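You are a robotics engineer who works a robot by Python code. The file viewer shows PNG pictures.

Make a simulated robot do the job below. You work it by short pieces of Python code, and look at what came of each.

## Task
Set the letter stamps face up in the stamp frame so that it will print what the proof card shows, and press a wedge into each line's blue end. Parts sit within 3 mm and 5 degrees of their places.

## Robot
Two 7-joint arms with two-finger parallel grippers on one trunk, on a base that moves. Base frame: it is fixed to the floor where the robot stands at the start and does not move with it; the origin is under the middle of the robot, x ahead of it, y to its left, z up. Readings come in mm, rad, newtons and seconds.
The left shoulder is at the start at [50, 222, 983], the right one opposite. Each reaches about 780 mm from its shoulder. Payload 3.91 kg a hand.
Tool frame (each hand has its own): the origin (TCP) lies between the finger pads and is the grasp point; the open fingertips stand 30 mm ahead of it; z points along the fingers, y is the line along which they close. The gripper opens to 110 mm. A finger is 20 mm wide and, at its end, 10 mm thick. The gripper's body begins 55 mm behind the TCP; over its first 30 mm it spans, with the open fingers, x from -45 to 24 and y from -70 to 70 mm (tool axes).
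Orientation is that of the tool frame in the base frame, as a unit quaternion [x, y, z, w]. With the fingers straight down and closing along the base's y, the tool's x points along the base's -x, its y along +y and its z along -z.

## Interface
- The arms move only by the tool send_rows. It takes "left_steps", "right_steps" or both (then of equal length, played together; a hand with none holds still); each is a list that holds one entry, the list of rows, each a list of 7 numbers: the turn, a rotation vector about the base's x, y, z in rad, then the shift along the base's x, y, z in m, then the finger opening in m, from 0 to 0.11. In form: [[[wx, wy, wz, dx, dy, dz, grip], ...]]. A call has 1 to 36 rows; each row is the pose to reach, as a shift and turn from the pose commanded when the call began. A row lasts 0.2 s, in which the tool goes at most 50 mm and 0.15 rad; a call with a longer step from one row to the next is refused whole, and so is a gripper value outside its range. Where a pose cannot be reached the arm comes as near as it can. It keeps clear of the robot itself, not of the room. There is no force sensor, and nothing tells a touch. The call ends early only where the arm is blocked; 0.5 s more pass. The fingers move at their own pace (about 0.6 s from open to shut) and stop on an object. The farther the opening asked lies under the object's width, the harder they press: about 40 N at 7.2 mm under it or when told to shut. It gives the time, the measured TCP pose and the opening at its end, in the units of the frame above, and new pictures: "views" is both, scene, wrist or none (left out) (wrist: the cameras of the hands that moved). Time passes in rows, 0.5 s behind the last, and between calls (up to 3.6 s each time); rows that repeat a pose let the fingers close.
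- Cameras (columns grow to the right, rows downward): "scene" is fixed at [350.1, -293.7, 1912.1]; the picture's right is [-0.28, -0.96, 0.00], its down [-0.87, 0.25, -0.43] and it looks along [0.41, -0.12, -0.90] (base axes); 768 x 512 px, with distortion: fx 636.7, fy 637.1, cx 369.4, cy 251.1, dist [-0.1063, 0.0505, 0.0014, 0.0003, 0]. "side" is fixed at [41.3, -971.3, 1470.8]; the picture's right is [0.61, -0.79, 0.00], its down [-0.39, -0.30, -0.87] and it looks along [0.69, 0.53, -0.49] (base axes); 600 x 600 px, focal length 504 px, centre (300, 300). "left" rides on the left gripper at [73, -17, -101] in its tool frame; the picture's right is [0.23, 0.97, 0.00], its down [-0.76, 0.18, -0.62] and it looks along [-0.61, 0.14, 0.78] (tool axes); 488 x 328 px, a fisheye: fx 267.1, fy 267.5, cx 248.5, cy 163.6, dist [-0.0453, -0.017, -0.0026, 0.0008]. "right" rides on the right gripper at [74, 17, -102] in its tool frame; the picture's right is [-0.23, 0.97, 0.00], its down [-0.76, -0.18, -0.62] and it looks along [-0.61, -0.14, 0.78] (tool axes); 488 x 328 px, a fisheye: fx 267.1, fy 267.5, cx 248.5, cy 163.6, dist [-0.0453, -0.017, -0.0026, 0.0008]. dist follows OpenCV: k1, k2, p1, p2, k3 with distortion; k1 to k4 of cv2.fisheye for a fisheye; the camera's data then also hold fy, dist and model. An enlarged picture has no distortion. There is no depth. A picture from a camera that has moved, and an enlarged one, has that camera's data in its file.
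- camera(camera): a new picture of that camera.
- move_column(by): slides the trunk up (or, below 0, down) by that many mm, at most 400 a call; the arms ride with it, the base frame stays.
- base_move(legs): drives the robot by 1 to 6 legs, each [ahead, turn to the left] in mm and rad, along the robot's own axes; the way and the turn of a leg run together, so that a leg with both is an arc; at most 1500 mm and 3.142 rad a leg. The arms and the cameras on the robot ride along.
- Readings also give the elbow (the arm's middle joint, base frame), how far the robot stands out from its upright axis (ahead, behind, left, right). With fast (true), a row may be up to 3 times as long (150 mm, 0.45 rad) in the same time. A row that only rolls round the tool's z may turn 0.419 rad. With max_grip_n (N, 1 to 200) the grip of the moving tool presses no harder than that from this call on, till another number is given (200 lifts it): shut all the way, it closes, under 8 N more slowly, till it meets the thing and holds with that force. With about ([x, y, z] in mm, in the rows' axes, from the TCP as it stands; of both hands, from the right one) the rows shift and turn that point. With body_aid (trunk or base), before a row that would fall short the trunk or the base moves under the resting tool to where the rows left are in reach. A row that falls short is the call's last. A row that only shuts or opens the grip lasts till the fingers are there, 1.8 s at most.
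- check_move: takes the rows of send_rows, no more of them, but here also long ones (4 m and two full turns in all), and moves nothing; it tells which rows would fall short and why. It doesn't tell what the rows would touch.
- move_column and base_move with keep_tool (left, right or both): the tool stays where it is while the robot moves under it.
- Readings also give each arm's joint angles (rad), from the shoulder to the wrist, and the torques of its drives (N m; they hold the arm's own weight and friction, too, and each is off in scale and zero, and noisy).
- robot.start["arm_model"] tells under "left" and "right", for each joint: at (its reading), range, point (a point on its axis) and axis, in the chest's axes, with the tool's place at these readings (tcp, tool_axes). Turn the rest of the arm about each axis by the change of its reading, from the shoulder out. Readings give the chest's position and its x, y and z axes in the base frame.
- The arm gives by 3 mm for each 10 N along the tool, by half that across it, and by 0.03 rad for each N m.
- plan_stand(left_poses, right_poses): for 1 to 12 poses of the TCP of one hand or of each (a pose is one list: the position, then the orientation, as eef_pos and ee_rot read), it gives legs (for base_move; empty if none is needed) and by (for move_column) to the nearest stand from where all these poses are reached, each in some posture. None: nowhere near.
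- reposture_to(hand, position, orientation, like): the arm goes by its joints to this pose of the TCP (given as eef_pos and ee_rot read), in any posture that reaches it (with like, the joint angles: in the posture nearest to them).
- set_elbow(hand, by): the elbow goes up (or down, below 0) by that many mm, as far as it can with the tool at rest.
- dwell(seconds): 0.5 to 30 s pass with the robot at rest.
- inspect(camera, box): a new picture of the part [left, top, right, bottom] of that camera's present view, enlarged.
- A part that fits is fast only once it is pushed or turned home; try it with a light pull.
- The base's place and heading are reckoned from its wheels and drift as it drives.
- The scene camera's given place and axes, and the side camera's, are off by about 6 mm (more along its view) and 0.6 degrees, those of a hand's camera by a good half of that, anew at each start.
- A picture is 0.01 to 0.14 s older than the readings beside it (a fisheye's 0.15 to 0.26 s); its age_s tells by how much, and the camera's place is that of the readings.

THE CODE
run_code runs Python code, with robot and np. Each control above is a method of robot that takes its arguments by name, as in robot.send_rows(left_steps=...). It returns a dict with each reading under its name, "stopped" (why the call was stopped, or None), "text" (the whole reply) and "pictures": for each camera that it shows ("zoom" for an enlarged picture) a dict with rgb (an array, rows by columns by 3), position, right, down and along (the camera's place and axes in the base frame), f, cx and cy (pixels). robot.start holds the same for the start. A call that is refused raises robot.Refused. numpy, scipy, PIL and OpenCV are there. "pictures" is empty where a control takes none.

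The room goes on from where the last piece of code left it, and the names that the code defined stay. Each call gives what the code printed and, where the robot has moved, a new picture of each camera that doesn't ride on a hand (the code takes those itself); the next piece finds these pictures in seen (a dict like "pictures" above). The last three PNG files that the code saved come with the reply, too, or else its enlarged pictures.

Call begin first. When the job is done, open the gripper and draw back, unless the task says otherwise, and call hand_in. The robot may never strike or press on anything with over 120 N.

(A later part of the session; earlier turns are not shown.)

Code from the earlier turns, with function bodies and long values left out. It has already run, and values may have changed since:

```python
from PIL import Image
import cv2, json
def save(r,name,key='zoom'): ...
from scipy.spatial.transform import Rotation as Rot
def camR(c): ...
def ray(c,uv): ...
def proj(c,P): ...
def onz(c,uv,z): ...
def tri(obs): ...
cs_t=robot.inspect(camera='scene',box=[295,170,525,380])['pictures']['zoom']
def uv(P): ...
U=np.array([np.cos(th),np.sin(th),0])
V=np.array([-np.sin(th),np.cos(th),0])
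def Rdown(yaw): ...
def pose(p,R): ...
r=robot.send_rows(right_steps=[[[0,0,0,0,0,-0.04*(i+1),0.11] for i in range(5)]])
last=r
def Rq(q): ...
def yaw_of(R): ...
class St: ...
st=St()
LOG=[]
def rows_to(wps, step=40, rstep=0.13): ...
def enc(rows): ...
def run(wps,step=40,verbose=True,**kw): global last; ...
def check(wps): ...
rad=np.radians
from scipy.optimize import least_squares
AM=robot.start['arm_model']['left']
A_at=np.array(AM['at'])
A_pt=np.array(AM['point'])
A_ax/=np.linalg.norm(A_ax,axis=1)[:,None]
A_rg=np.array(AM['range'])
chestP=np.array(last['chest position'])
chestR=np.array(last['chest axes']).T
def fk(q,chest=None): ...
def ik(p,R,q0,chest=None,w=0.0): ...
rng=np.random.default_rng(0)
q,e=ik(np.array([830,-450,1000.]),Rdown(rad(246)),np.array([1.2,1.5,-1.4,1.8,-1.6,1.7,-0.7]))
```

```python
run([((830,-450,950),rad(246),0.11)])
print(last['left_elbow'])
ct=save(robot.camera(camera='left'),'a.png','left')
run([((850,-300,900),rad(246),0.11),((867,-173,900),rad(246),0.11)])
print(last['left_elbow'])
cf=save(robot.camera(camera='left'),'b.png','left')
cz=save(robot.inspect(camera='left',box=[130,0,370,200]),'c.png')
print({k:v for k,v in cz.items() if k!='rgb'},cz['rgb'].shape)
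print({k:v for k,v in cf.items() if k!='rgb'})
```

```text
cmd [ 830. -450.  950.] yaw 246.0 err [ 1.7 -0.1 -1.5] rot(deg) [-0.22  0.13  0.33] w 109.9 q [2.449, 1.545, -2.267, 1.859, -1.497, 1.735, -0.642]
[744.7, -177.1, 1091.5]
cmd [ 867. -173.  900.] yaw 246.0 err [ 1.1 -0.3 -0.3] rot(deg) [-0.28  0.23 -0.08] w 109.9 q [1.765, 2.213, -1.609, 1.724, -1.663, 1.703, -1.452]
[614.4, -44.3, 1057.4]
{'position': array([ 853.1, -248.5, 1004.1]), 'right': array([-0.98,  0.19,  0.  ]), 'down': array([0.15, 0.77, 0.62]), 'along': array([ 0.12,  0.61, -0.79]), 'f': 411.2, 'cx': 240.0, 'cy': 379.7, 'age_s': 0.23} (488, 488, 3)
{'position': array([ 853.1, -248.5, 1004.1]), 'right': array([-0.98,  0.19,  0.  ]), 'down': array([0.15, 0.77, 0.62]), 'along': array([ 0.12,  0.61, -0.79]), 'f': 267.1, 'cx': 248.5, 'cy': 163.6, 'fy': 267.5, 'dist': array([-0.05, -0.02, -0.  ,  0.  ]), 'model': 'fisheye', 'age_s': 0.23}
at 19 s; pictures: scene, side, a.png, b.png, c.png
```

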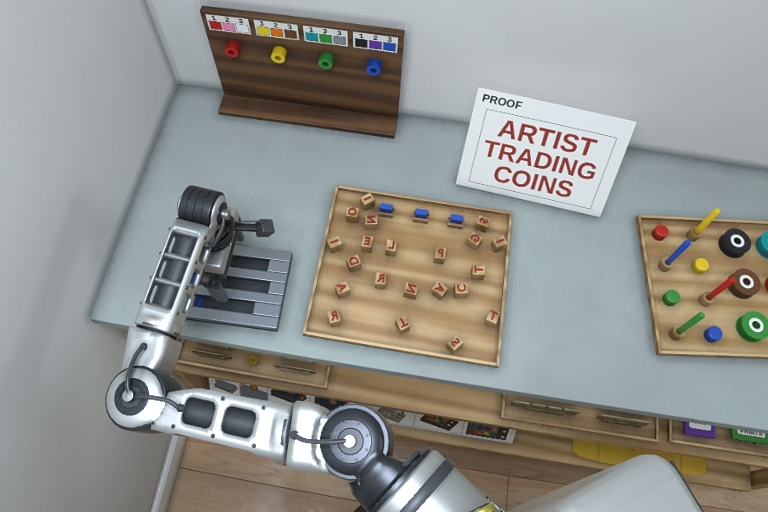

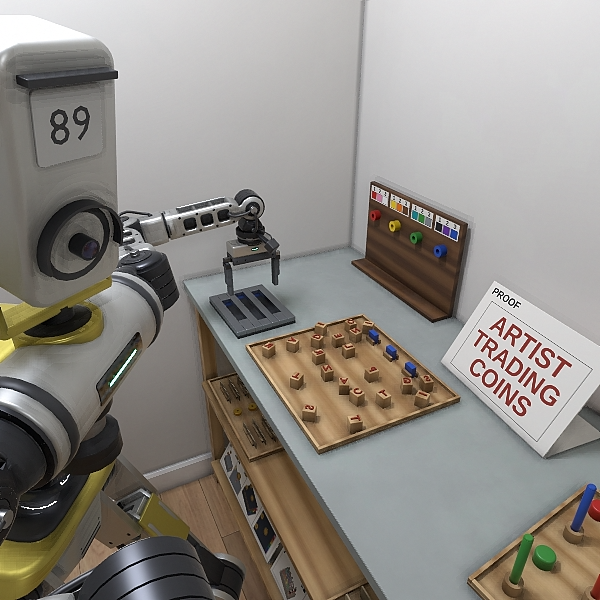

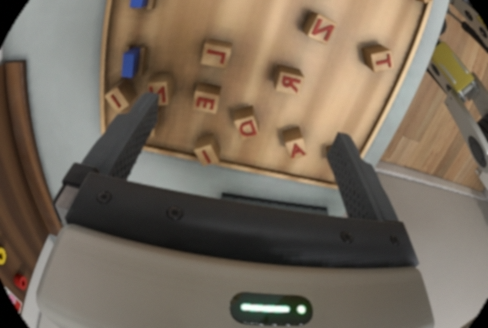

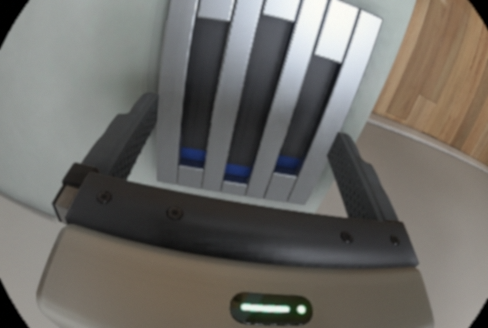

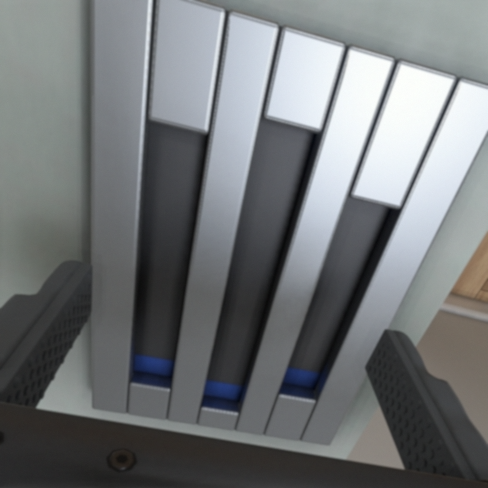

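```python
def snap(box=(120,0,380,200)):
    r=robot.inspect(camera='left',box=list(map(int,box)));c=dict(r['pictures']['zoom'])
    c['tp']=np.array(last['left_eef_pos'],float);c['tR']=Rq(last['left_ee_rot']);c['cmd']=(st.p.copy(),st.yaw);c['w']=last['left_width']
    return c
print(robot.inspect(camera='left',box=[120,0,380,200]).keys())
def W(u,v,z): return u*U+v*V+np.array([0,0,z])
views=[]
plan=[(900,-30,930,246),(900,-150,930,246),(1000,-100,920,200),(980,-200,920,160),(900,-230,920,160),(930,-150,900,200),(900,-200,930,290),(950,-140,930,335),(880,-130,910,380),(950,-180,930,420),(960,-60,910,335),(960,-30,900,290)]
print(check([(W(u,v,z),rad(y),0.11) for u,v,z,y in plan[:7]]))
for u,v,z,y in plan[:7]:
    run([(W(u,v,z),rad(y),0.11)]);views.append(snap())
def sheet(ims,name,n=4,sz=None):
    ims=[cv2.resize(i,sz,interpolation=cv2.INTER_AREA) if sz else i for i in ims]
    while len(ims)%n: ims.append(np.zeros_like(ims[0]))
    Image.fromarray(np.vstack([np.hstack(ims[i:i+n]) for i in range(0,len(ims),n)])).save(name)
sheet([v['rgb'] for v in views],'a.png',4,(366,366))
```

```text
dict_keys(['stopped', 'text', '1.39 times; it has an f, cx and cy of its own', 'pictures'])
every row is in reach
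cmd [ 798.69 -415.93  930.  ] yaw 246.0 err [-0.09  2.83  1.2 ] rot(deg) [ 0.16 -0.03  0.08] w 109.9 q [1.726, 1.714, -1.592, 2.056, -1.527, 1.702, -0.613]
cmd [ 746.84 -524.15  930.  ] yaw 246.0 err [0.96 3.85 2.9 ] rot(deg) [ 0.12 -0.19  0.08] w 109.9 q [1.7, 1.344, -1.602, 2.026, -1.503, 1.646, -0.272]
cmd [ 858.62 -522.27  920.  ] yaw 200.0 err [-1.12  1.07  0.4 ] rot(deg) [ 0.3   0.29 -0.3 ] w 109.9 q [1.655, 1.307, -1.62, 1.611, -1.545, 1.607, -1.463]
cmd [ 797.38 -603.81  920.  ] yaw 160.0 err [-2.38  0.71  1.5 ] rot(deg) [ 0.23 -0.04 -0.04] w 109.9 q [1.627, 1.07, -1.585, 1.616, -1.543, 1.607, -1.916]
cmd [ 712.27 -596.3   920.  ] yaw 160.0 err [-0.97  0.9   0.6 ] rot(deg) [ 0.21 -0.15  0.08] w 109.9 q [1.597, 1.075, -1.566, 1.92, -1.552, 1.595, -1.613]
cmd [ 773.89 -537.11  900.  ] yaw 200.0 err [ 0.01 -0.69 -1.3 ] rot(deg) [0.07 0.25 0.17] w 109.9 q [1.531, 1.3, -1.562, 1.897, -1.587, 1.546, -1.161]
cmd [ 725.23 -569.24  930.  ] yaw 290.0 err [ 0.17 -0.36  0.4 ] rot(deg) [-0.09  0.07 -0.05] w 109.9 q [1.531, 1.173, -1.468, 1.967, -1.56, 1.637, 0.606]
at 31 s; pictures: scene, side, a.png
```

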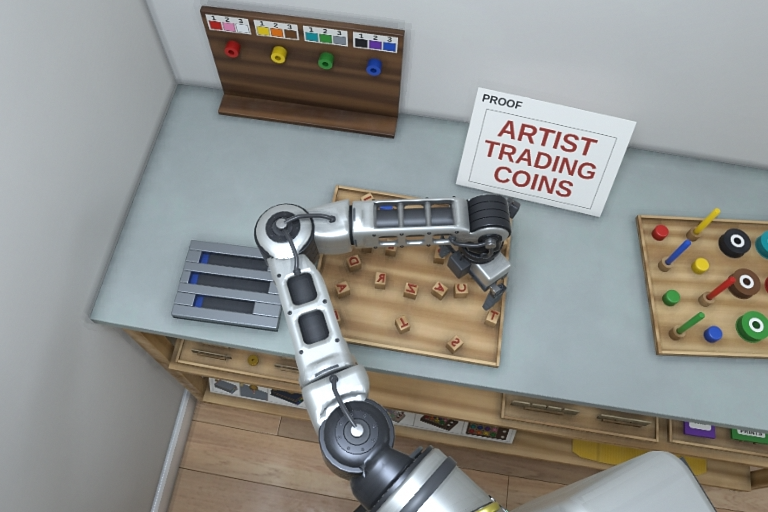

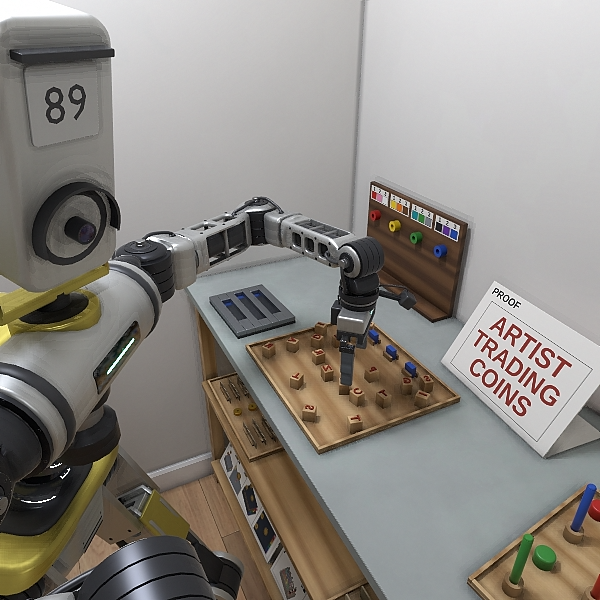

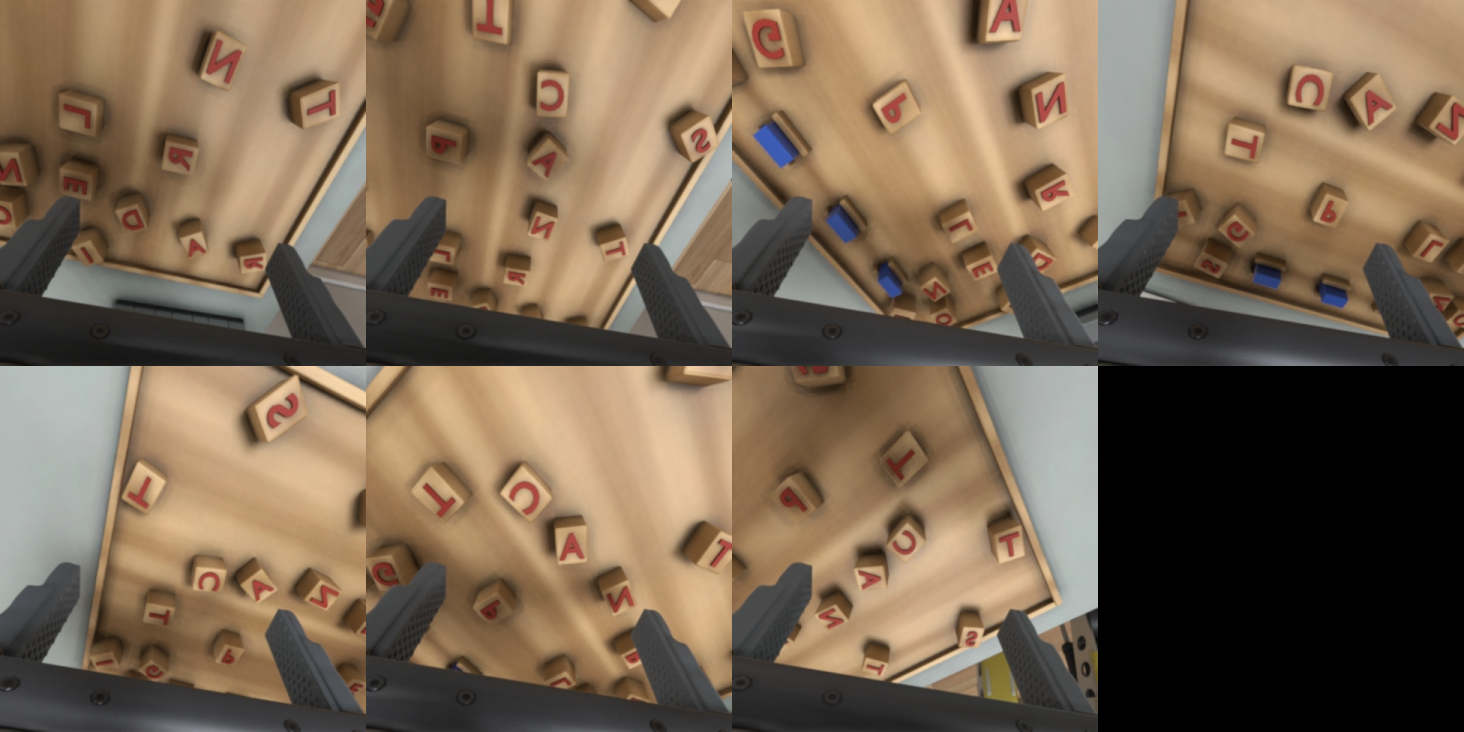

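```python
def rep(r):
    e=np.array(r['left_eef_pos'])-st.p; er=Rot.from_matrix(Rq(r['left_ee_rot'])@st.R.T).as_rotvec()
    print(r['time_s'],'err',e,'rot',np.degrees(er),'chest',r['chest position'],r['robot x, y, heading'],r['left_joint angles'])
def dwell(t=0.5):
    global last
    last=robot.dwell(seconds=t);return last
u,v,z,y=plan[7]
rep(run([(W(u,v,z),rad(y),0.11)],verbose=False))
cs=[snap()]
for i in range(5):
    rep(dwell(0.5));cs.append(snap())
for c in cs:
    sh=cv2.phaseCorrelate(cs[-1]['rgb'][:250,:,0].astype(np.float32),c['rgb'][:250,:,0].astype(np.float32))
    print(sh,c['position'],(c['position']-c['tp'])@c['tR'])
views.append(cs[-1])
```

```text
32.6 err [0.05 0.64 0.6 ] rot [-0.31  0.19  0.29] chest [264.0, -380.8, 1105.4] [263.3, -382.3, -1.032] [1.501, 1.302, -1.436, 1.829, -1.569, 1.637, 1.126]
33.1 err [-0.05  0.94  0.5 ] rot [-0.34  0.07  0.29] chest [264.0, -380.7, 1105.4] [263.3, -382.3, -1.032] [1.501, 1.304, -1.436, 1.831, -1.569, 1.637, 1.124]
33.6 err [-0.05  0.94  0.5 ] rot [-0.34  0.07  0.29] chest [264.0, -380.7, 1105.4] [263.3, -382.3, -1.032] [1.501, 1.304, -1.436, 1.831, -1.569, 1.637, 1.124]
34.1 err [-0.05  0.84  0.5 ] rot [-0.34  0.07  0.29] chest [264.0, -380.7, 1105.4] [263.3, -382.3, -1.032] [1.501, 1.304, -1.436, 1.831, -1.569, 1.637, 1.124]
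34.6 err [-0.05  0.84  0.5 ] rot [-0.34  0.07  0.29] chest [264.0, -380.7, 1105.4] [263.3, -382.3, -1.032] [1.501, 1.304, -1.436, 1.831, -1.569, 1.637, 1.124]
35.1 err [-0.05  0.84  0.5 ] rot [-0.34  0.07  0.29] chest [264.0, -380.7, 1105.4] [263.3, -382.3, -1.032] [1.501, 1.304, -1.436, 1.831, -1.569, 1.637, 1.124]
((-1.7143139313525353, 0.022967328197012193), 0.3766273582763672) [ 869.8 -550.9 1031.4] [  72.89  -16.65 -100.96]
((0.07228104251964851, 0.20831246480304344), 0.989264352355957) [ 869.2 -549.3 1032.1] [  72.09  -17.66 -101.61]
((0.0893219273486352, 0.0021115739896515606), 1.0154421123046875) [ 869.2 -549.3 1032.1] [  72.09  -17.66 -101.61]
((0.022060791822042347, 0.06708605215337116), 1.0096514056396484) [ 869.2 -549.3 1032.2] [  72.05  -17.75 -101.71]
((-0.008576127846907866, 0.013433309869739674), 1.0128493696289063) [ 869.2 -549.3 1032.1] [  72.05  -17.75 -101.61]
((5.684341886080802e-14, 2.842170943040401e-14), 1.0000000000155667) [ 869.2 -549.3 1032.1] [  72.05  -17.75 -101.61]
at 35 s; pictures: scene, side, 061_zoom.png, 063_zoom.png, 065_zoom.png
```

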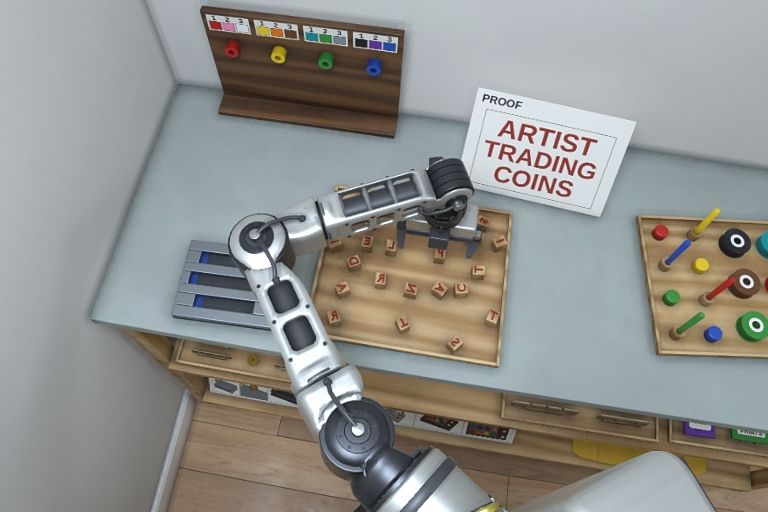

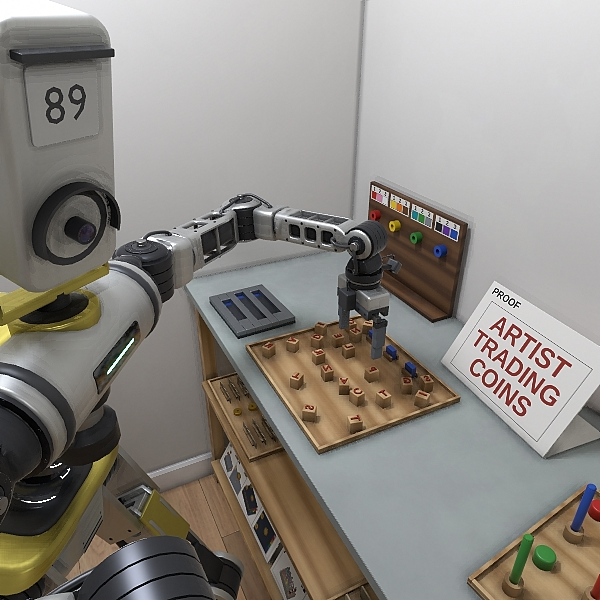

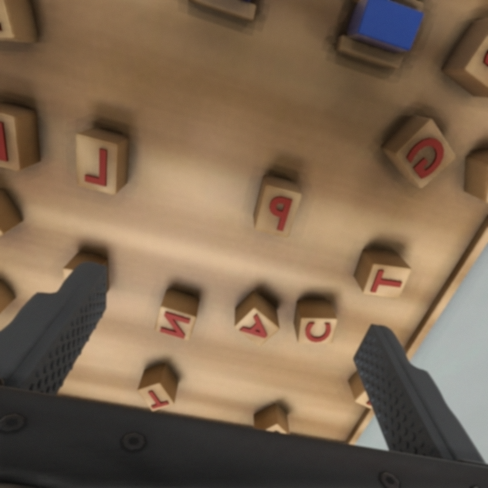

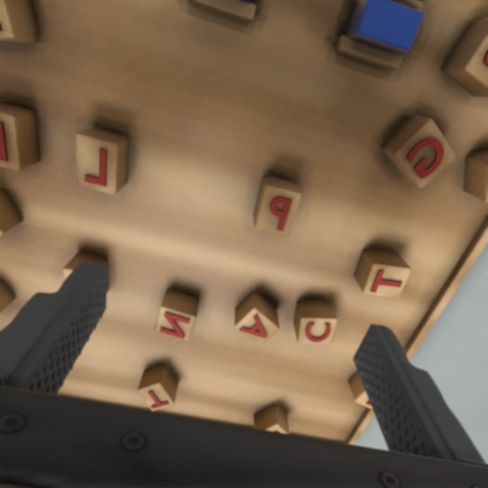

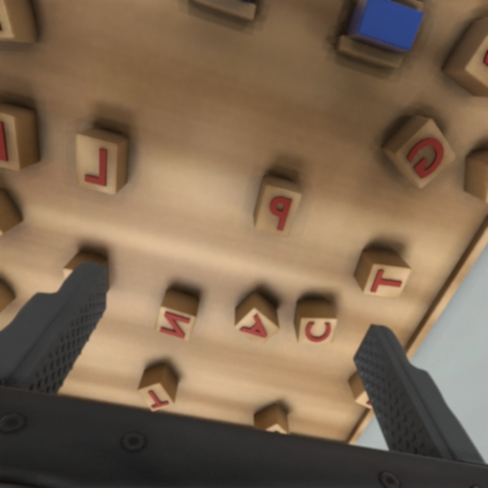

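```python
views=[cs[-1]]
plan2=[(880,-130,910,380),(950,-180,930,410),(960,-60,910,335),(1000,-230,910,335),(900,-200,930,290),(960,-30,900,290),(880,-20,920,246),(1000,-30,910,246),(900,-170,930,246),(1010,-200,900,225),(1000,-100,920,200),(980,-200,920,160),(890,-230,920,160),(880,-50,920,160),(1010,-30,910,160)]
for u,v,z,y in plan2:
    run([(W(u,v,z),rad(y),0.11)],verbose=False);rep(dwell(1.0));views.append(snap())
sheet([v['rgb'] for v in views],'a.png',4,(300,300))
```

```text
38.0 err [1.66 0.87 2.  ] rot [-0.21 -0.15  0.15] chest [264.0, -380.7, 1105.4] [263.3, -382.3, -1.032] [1.426, 1.438, -1.428, 2.129, -1.59, 1.576, 2.072]
40.4 err [-1.97  2.21  1.5 ] rot [-0.06 -0.15 -0.05] chest [264.0, -380.7, 1105.4] [263.3, -382.3, -1.032] [1.464, 1.18, -1.382, 1.792, -1.593, 1.667, 2.512]
44.1 err [1.87 1.41 1.4 ] rot [0.25 0.06 0.18] chest [264.0, -380.7, 1105.4] [263.3, -382.3, -1.032] [1.358, 1.496, -1.358, 1.803, -1.585, 1.578, 0.904]
46.6 err [-2.55  1.41 -2.1 ] rot [0.25 0.06 0.18] chest [264.0, -380.7, 1105.4] [263.3, -382.3, -1.032] [1.4, 0.948, -1.34, 1.478, -1.677, 1.656, 1.114]
49.4 err [-0.13  0.84 -1.6 ] rot [ 0.09 -0.07  0.36] chest [264.0, -380.7, 1105.4] [263.3, -382.3, -1.032] [1.386, 1.166, -1.299, 1.972, -1.6, 1.695, 0.607]
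51.9 err [-1.1   1.16  2.2 ] rot [ 0.03 -0.16  0.27] chest [264.0, -380.7, 1105.4] [263.3, -382.3, -1.032] [1.25, 1.571, -1.293, 1.808, -1.583, 1.529, 0.049]
54.6 err [1.83 2.07 0.2 ] rot [ 0.1   0.06 -0.18] chest [263.5, -380.0, 1100.4] [263.3, -382.3, -1.032] [1.243, 1.801, -1.258, 2.128, -1.511, 1.525, -0.625]
56.8 err [-2.27  2.44 -1.6 ] rot [ 0.1   0.06 -0.24] chest [263.5, -380.0, 1100.4] [263.3, -382.3, -1.032] [1.227, 1.468, -1.197, 1.616, -1.602, 1.604, -0.819]
59.2 err [2.21 1.79 2.8 ] rot [ 0.1   0.06 -0.08] chest [263.3, -379.8, 1098.2] [263.3, -382.3, -1.032] [1.344, 1.265, -1.222, 2.005, -1.576, 1.719, -0.234]
61.2 err [ 2.07  0.77 -1.3 ] rot [ 0.26 -0.02  0.03] chest [263.3, -379.8, 1098.2] [263.3, -382.3, -1.032] [1.34, 1.0, -1.258, 1.459, -1.705, 1.679, -0.89]
63.4 err [ 2.08  1.37 -0.1 ] rot [-0.06  0.34  0.04] chest [263.3, -379.8, 1098.2] [263.3, -382.3, -1.032] [1.319, 1.292, -1.22, 1.595, -1.632, 1.681, -1.473]
66.0 err [1.02 0.91 1.1 ] rot [ 0.07 -0.25  0.3 ] chest [264.0, -378.6, 1100.6] [263.3, -382.3, -1.032] [1.356, 1.056, -1.246, 1.616, -1.676, 1.712, -1.92]
68.0 err [-0.25  2.98  2.1 ] rot [ 0.13  0.09 -0.28] chest [264.0, -378.6, 1100.6] [263.3, -382.3, -1.032] [1.325, 1.066, -1.234, 1.962, -1.635, 1.728, -1.593]
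70.4 err [-0.81  0.93  0.8 ] rot [ 0.11 -0.02 -0.15] chest [264.0, -378.6, 1100.6] [263.3, -382.3, -1.032] [1.21, 1.714, -1.204, 2.159, -1.525, 1.55, -2.009]
72.6 err [-2.39  0.16  0.7 ] rot [ 0.09 -0.13 -0.28] chest [264.0, -378.6, 1100.6] [263.3, -382.3, -1.032] [1.203, 1.433, -1.159, 1.567, -1.621, 1.62, -2.339]
at 73 s; pictures: scene, side, a.png
```

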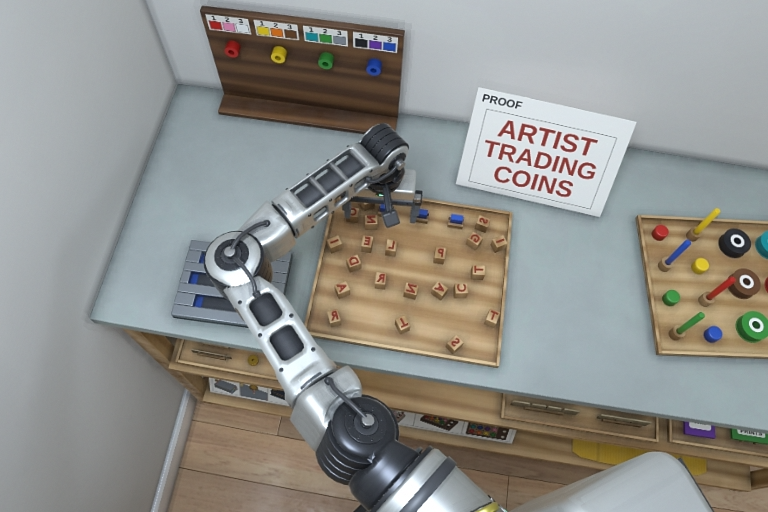

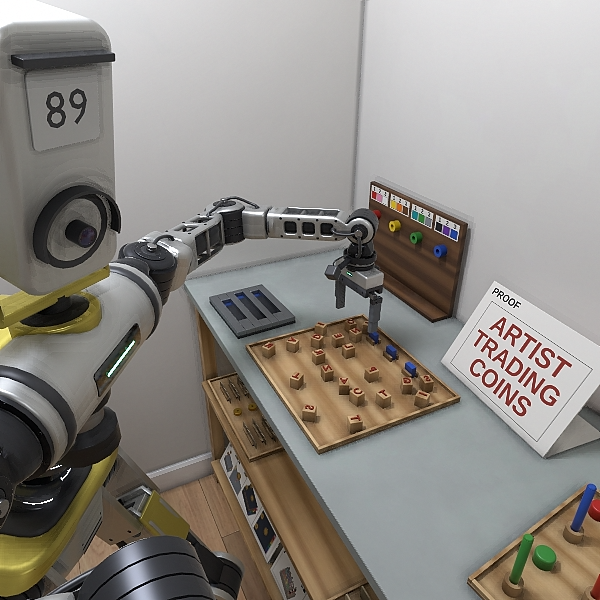

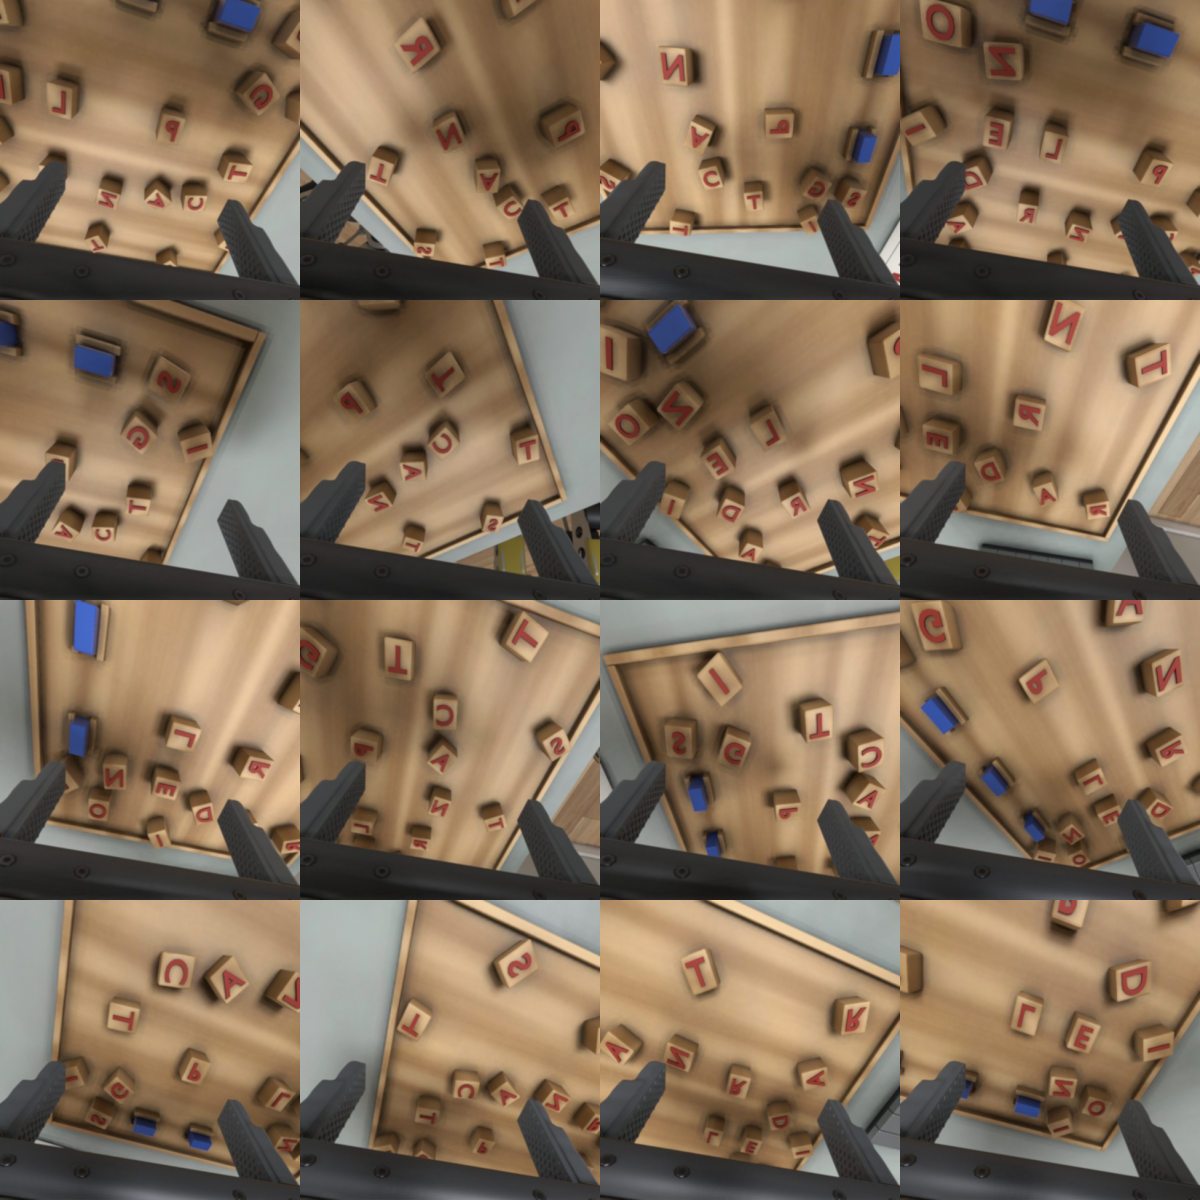

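```python
from scipy import ndimage as ndi
def redness(im):
    f=im.astype(np.float32);return (f[...,0]-2*f[...,1]+f[...,2])/(f.sum(2)+10)
names=['I1','O','N1','S1','G','I2','E','L','P','I3','D','T1','R1','N2','A1','C','A2','R2','T2','T3','S2']
pix=[(280,71),(243,103),(289,121),(561,126),(541,166),(602,174),(279,173),(338,183),(456,202),(199,175),(247,221),(549,241),(313,263),(386,287),(455,286),(507,286),(216,286),(201,353),(587,353),(366,369),(493,419)]
P0=onz(cs_t,pix,818)
def blobs(c):
    s=redness(c['rgb']);m=s>0.12
    lab,n=ndi.label(m);out=[]
    f=c['rgb'].astype(float);grey=(f[...,0]-f[...,2]<8)
    for i in range(1,n+1):
        mm=lab==i
        if mm.sum()<25: continue
        d=ndi.binary_dilation(mm,iterations=4)
        if d[0].any() or d[-1].any() or d[:,0].any() or d[:,-1].any() or (grey&d).sum()>2: continue
        d=ndi.binary_dilation(mm,iterations=2)
        ys,xs=np.nonzero(d);w=np.clip((s[ys,xs]-0.04)/(np.percentile(s[mm],70)-0.04),0,1)
        Pw=onz(c,np.c_[xs,ys],818)
        dist=np.linalg.norm(Pw-c['position'],axis=1);dep=(Pw-c['position'])@c['along']
        w=w*dep**3
        Pc=(Pw*w[:,None]).sum(0)/w.sum()
        out.append((Pc,proj(c,Pc)[0],mm.sum()))
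    return out
det=[blobs(c) for c in views]
off=np.zeros(3)
for it in range(3):
    ds=[]
    for b in det:
        for Pc,px,a in b:
            d=Pc-(P0+off);j=np.argmin(np.linalg.norm(d,axis=1))
            if np.linalg.norm(d[j])<18: ds.append(d[j])
    off+=np.median(ds,0)
print(off,len(ds))
obs=[]
for i,b in enumerate(det):
    for Pc,px,a in b:
        d=np.linalg.norm(Pc-(P0+off),axis=1);j=np.argmin(d)
        if d[j]<14: obs.append((i,j,px))
print(len(obs),np.bincount([o[1] for o in obs]))
# nominal mount
mounts=np.array([(c['position']-c['tp'])@c['tR'] for c in views]);print(mounts.mean(0),mounts.std(0))
mr=Rot.from_matrix([c['tR'].T@camR(c) for c in views]);Rm0=mr.mean().as_matrix();tm0=mounts.mean(0);print(Rm0.T,np.degrees((mr*mr.mean().inv()).as_rotvec().std(0)))
oi=np.array([o[0] for o in obs]);oj=np.array([o[1] for o in obs]);op=np.array([o[2] for o in obs])
def BA(src):
    if src=='cam': Rs=np.array([camR(c)@Rm0.T for c in views]);ts=np.array([c['position']-R@tm0 for c,R in zip(views,Rs)])
    elif src=='tcp': Rs=np.array([c['tR'] for c in views]);ts=np.array([c['tp'] for c in views])
    else: Rs=np.array([Rdown(c['cmd'][1]) for c in views]);ts=np.array([c['cmd'][0] for c in views])
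    nv=len(views);F=np.array([c['f'] for c in views]);CC=np.array([[c['cx'],c['cy']] for c in views])
    def f(x):
        dm=x[:6];P=x[6:6+63].reshape(-1,3);dv=x[69:].reshape(nv,6)
        Rt=Rot.from_rotvec(dv[:,:3]/100).as_matrix()@Rs;tt=ts+dv[:,3:]
        Rc=Rt@(Rot.from_rotvec(dm[:3]/100).as_matrix()@Rm0);tc=tt+Rt@(tm0+dm[3:])
        q=np.einsum('ni,nij->nj',P[oj]-tc[oi],Rc[oi]);e=q[:,:2]/q[:,2:]*F[oi,None]+CC[oi]-op
        return np.r_[e.ravel()/0.3,(dv[:,:3]/0.25).ravel(),(dv[:,3:]/0.7).ravel(),dm[:3]/0.6,dm[3:]/3,(P[:,2]-P[:,2].mean())/0.1]
    s=least_squares(f,np.r_[np.zeros(6),(P0+off).ravel(),np.zeros(nv*6)],loss='soft_l1')
    dv=s.x[69:].reshape(nv,6)
    print(src,'cost',s.cost,'px',np.median(np.abs(s.fun[:2*len(obs)]))*0.3,'mount',s.x[:6],'dv',dv.std(0),'z',s.x[6:69].reshape(-1,3)[:,2].mean())
    return s
sols={k:BA(k) for k in ['cam','tcp','cmd']}
```

```text
[ 4.46 11.09  0.  ] 128
115 [ 3  5  6  2  5  2  6 10  8  5  6  9  8  9  9  7  4  2  3  4  2]
[  73.33  -17.15 -101.1 ] [1.02 0.92 1.21]
[[ 0.23  0.97 -0.  ]
 [-0.76  0.18 -0.62]
 [-0.61  0.14  0.78]] [0.08 0.07 0.08]
cam cost 32.80351707372789 px 0.06419154314917819 mount [ 0.24  0.4  -0.58  4.61 -1.15  0.12] dv [0.1  0.07 0.09 0.44 0.48 0.61] z 825.9365019816507
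tcp cost 37.94913612441256 px 0.07498199458201782 mount [ 0.29  0.39 -0.19  4.79 -1.01  0.08] dv [0.06 0.09 0.1  0.73 0.53 0.68] z 825.149493020342
cmd cost 67.74252074040547 px 0.08355697255410632 mount [ 0.17  0.42 -0.41  4.73 -1.46  0.13] dv [0.18 0.1  0.29 1.46 0.65 0.91] z 823.8320658017801
at 73 s; pictures: none, as the robot has not moved
```

```python
dm=(sols['cam'].x[:6]+sols['tcp'].x[:6])/2
RM=Rot.from_rotvec(dm[:3]/100).as_matrix()@Rm0; TM=tm0+dm[3:]; TM[2]=tm0[2]
def toolcam(c):
    d=dict(c);d['position']=TM.copy();d['right'],d['down'],d['along']=RM.T;return d
def draw(c,segs,col=(0,255,0),im=None,s=2):
    if im is None: im=cv2.resize(c['rgb'],None,fx=s,fy=s,interpolation=cv2.INTER_CUBIC)
    for a,b in segs:
        p=(proj(c,[a,b])+0.5)*s-0.5
        cv2.line(im,tuple(np.round(p[0]*16).astype(int)),tuple(np.round(p[1]*16).astype(int)),col,1,cv2.LINE_AA,4)
    return im
run([(W(900,100,900),rad(246),0.11)],verbose=False)
fing=[]
for g in [0.07,0.03,0.0]:
    run([(st.p,st.yaw,g)]);dwell(0.5);c=snap((170,70,330,200));fing.append(c)
ims=[]
for c in fing:
    w=c['w']/2;segs=[]
    for s in (1,-1): segs+=[((10,s*w,30),(-10,s*w,30)),((10,s*w,30),(10,s*w,-20)),((-10,s*w,30),(-10,s*w,-20)),((10,s*w,30),(10,s*(w+10),30))]
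    ims.append(draw(toolcam(c),segs))
for n,i in zip('abc',ims): Image.fromarray(i).save(n+'.png')
```

```text
cmd [ 854.86 -298.69  900.  ] yaw 246.0 err [-1.86  0.99 -1.4 ] rot(deg) [0.   0.   0.01] w 70.0 q [1.159, 2.004, -1.351, 1.899, -1.461, 1.368, -1.052]
cmd [ 854.86 -298.69  900.  ] yaw 246.0 err [-1.76  0.79 -1.4 ] rot(deg) [ 0.06 -0.1   0.01] w 29.8 q [1.159, 2.004, -1.351, 1.899, -1.463, 1.368, -1.052]
cmd [ 854.86 -298.69  900.  ] yaw 246.0 err [-1.76  0.89 -1.4 ] rot(deg) [ 0.06 -0.1   0.01] w 0.0 q [1.159, 2.004, -1.351, 1.899, -1.463, 1.37, -1.052]
at 79 s; pictures: scene, side, a.png, b.png, c.png
```

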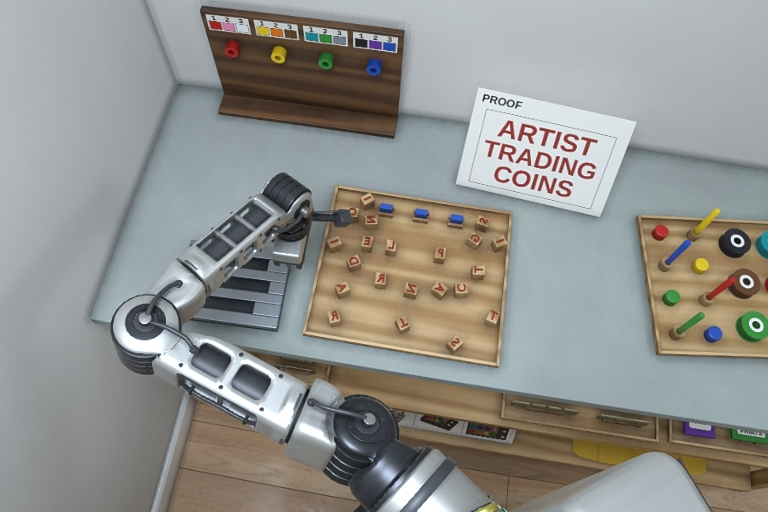

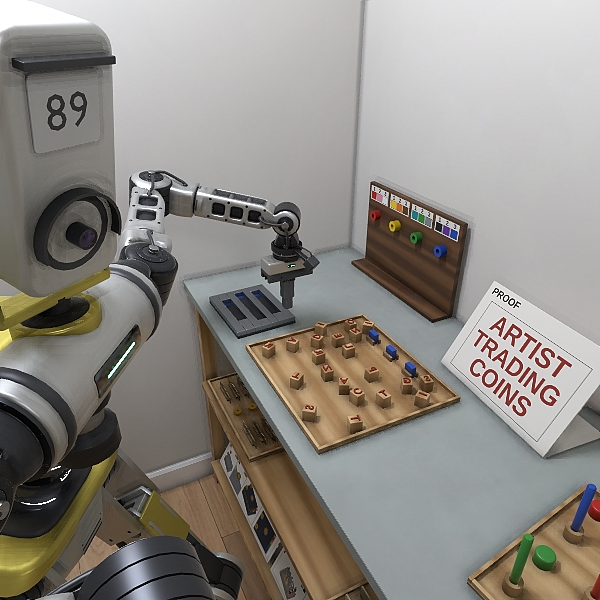

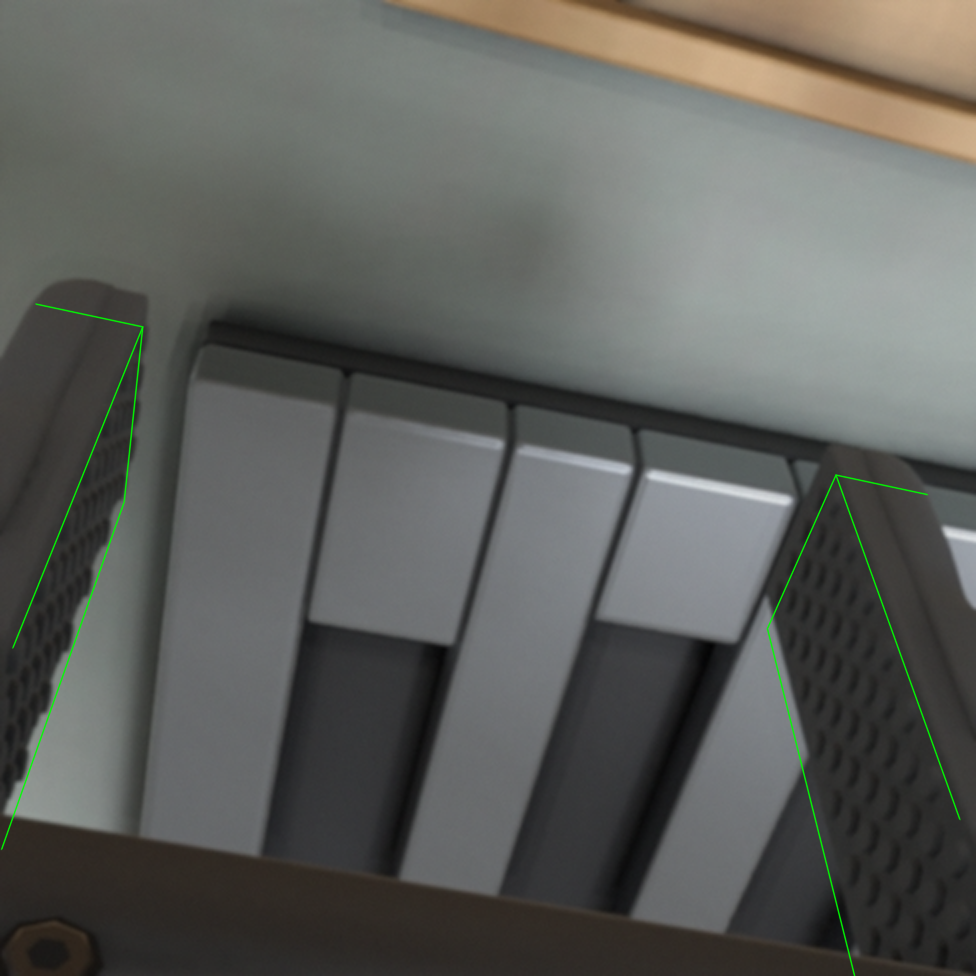

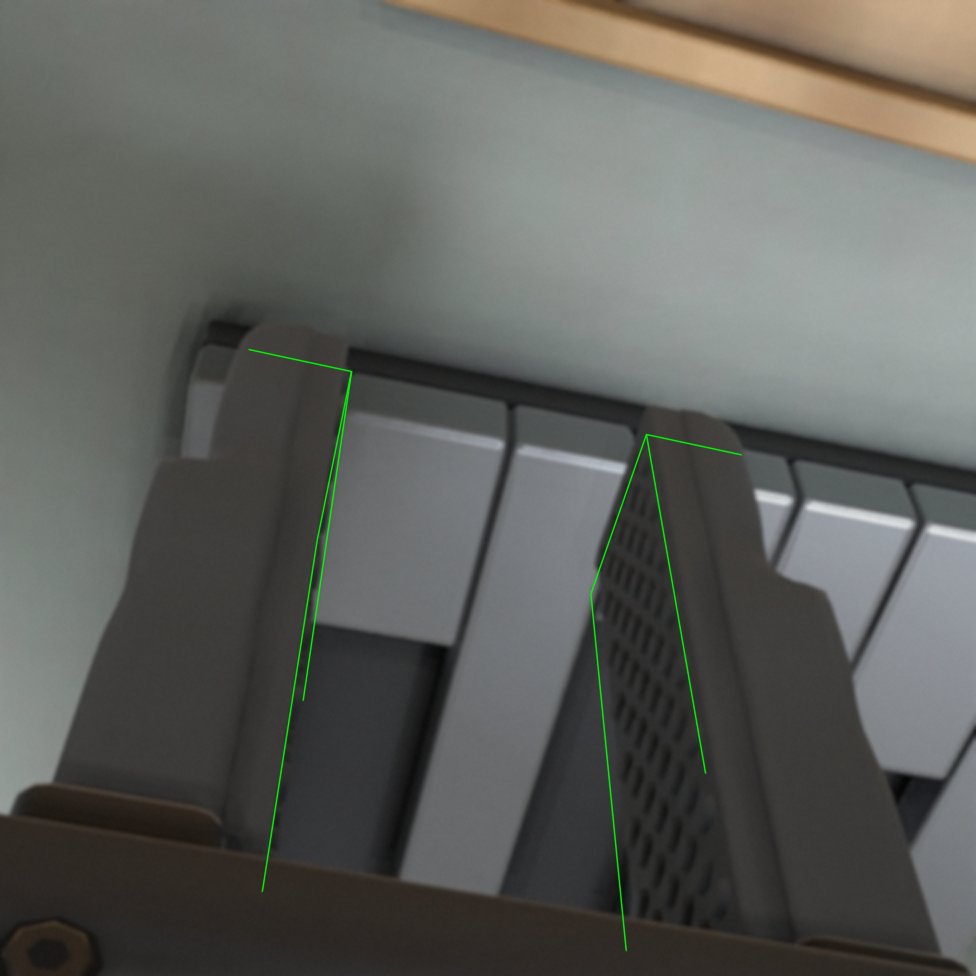

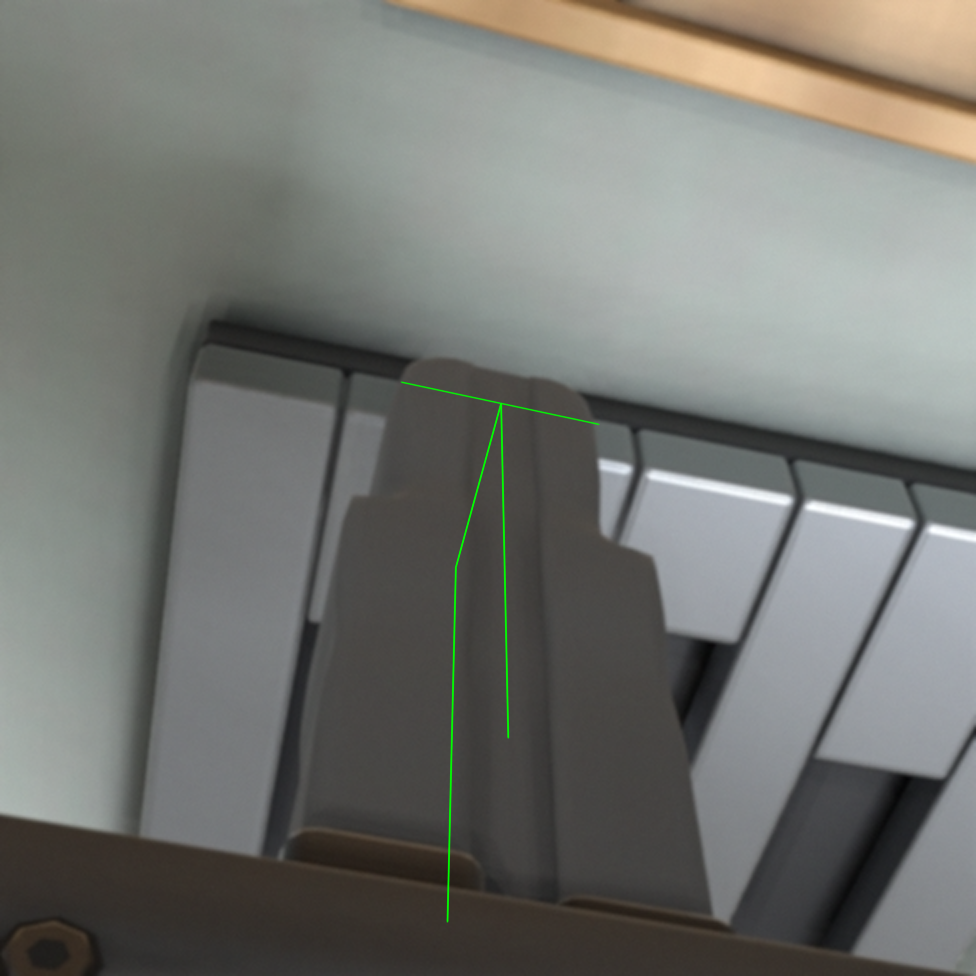

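```python
def sh(c,dy):
    d=toolcam(c);d['position']=d['position']-np.array([0,dy,0]);return d
h=lambda p:(np.array(p)+0.5)/2-0.5
print(tri([(sh(fing[0],-35),h((148,295))),(sh(fing[1],-14.9),h((348,336))),(sh(fing[2],0),h((501,371))),(sh(fing[1],14.9),h((645,407))),(sh(fing[0],35),h((828,443)))]))
print(tri([(sh(fing[1],14.9),h((597,560))),(sh(fing[0],35),h((768,597)))]))
# rigid-feature matching of the finger between openings
run([(st.p,st.yaw,0.1)]);dwell(0.5);c100=snap((130,70,370,200))
run([(st.p,st.yaw,0.05)]);dwell(0.5);c50=snap((130,70,370,200))
ims=[]
for dz in (0,-6):
  for c in (c100,c50):
    w=c['w']/2;segs=[]
    for s in (1,-1): segs+=[((10,s*w,30),(-10,s*w,30)),((10,s*w,30),(10,s*w,-20)),((-10,s*w,30),(-10,s*w,-20)),((10,s*w,30),(10,s*(w+10),30))]
    d=toolcam(c);d['position']=d['position']+[0,0,dz];ims.append(draw(d,segs))
Image.fromarray(ims[2]).save('a.png');Image.fromarray(ims[3]).save('b.png')
save(robot.inspect(camera='side',box=[240,240,340,340]),'c.png');
```

```text
(array([11.4 , -0.43, 33.78]), array([0.17, 0.52, 0.17, 0.49, 0.18]))
(array([-9.65,  0.99, 35.96]), array([0.15, 0.15]))
cmd [ 854.86 -298.69  900.  ] yaw 246.0 err [-1.76  0.89 -1.4 ] rot(deg) [ 0.06 -0.1   0.01] w 99.9 q [1.159, 2.004, -1.351, 1.899, -1.463, 1.368, -1.052]
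cmd [ 854.86 -298.69  900.  ] yaw 246.0 err [-1.76  0.89 -1.4 ] rot(deg) [ 0.06 -0.1   0.01] w 50.0 q [1.159, 2.004, -1.351, 1.899, -1.463, 1.368, -1.052]
at 81 s; pictures: scene, side, a.png, b.png, c.png
```

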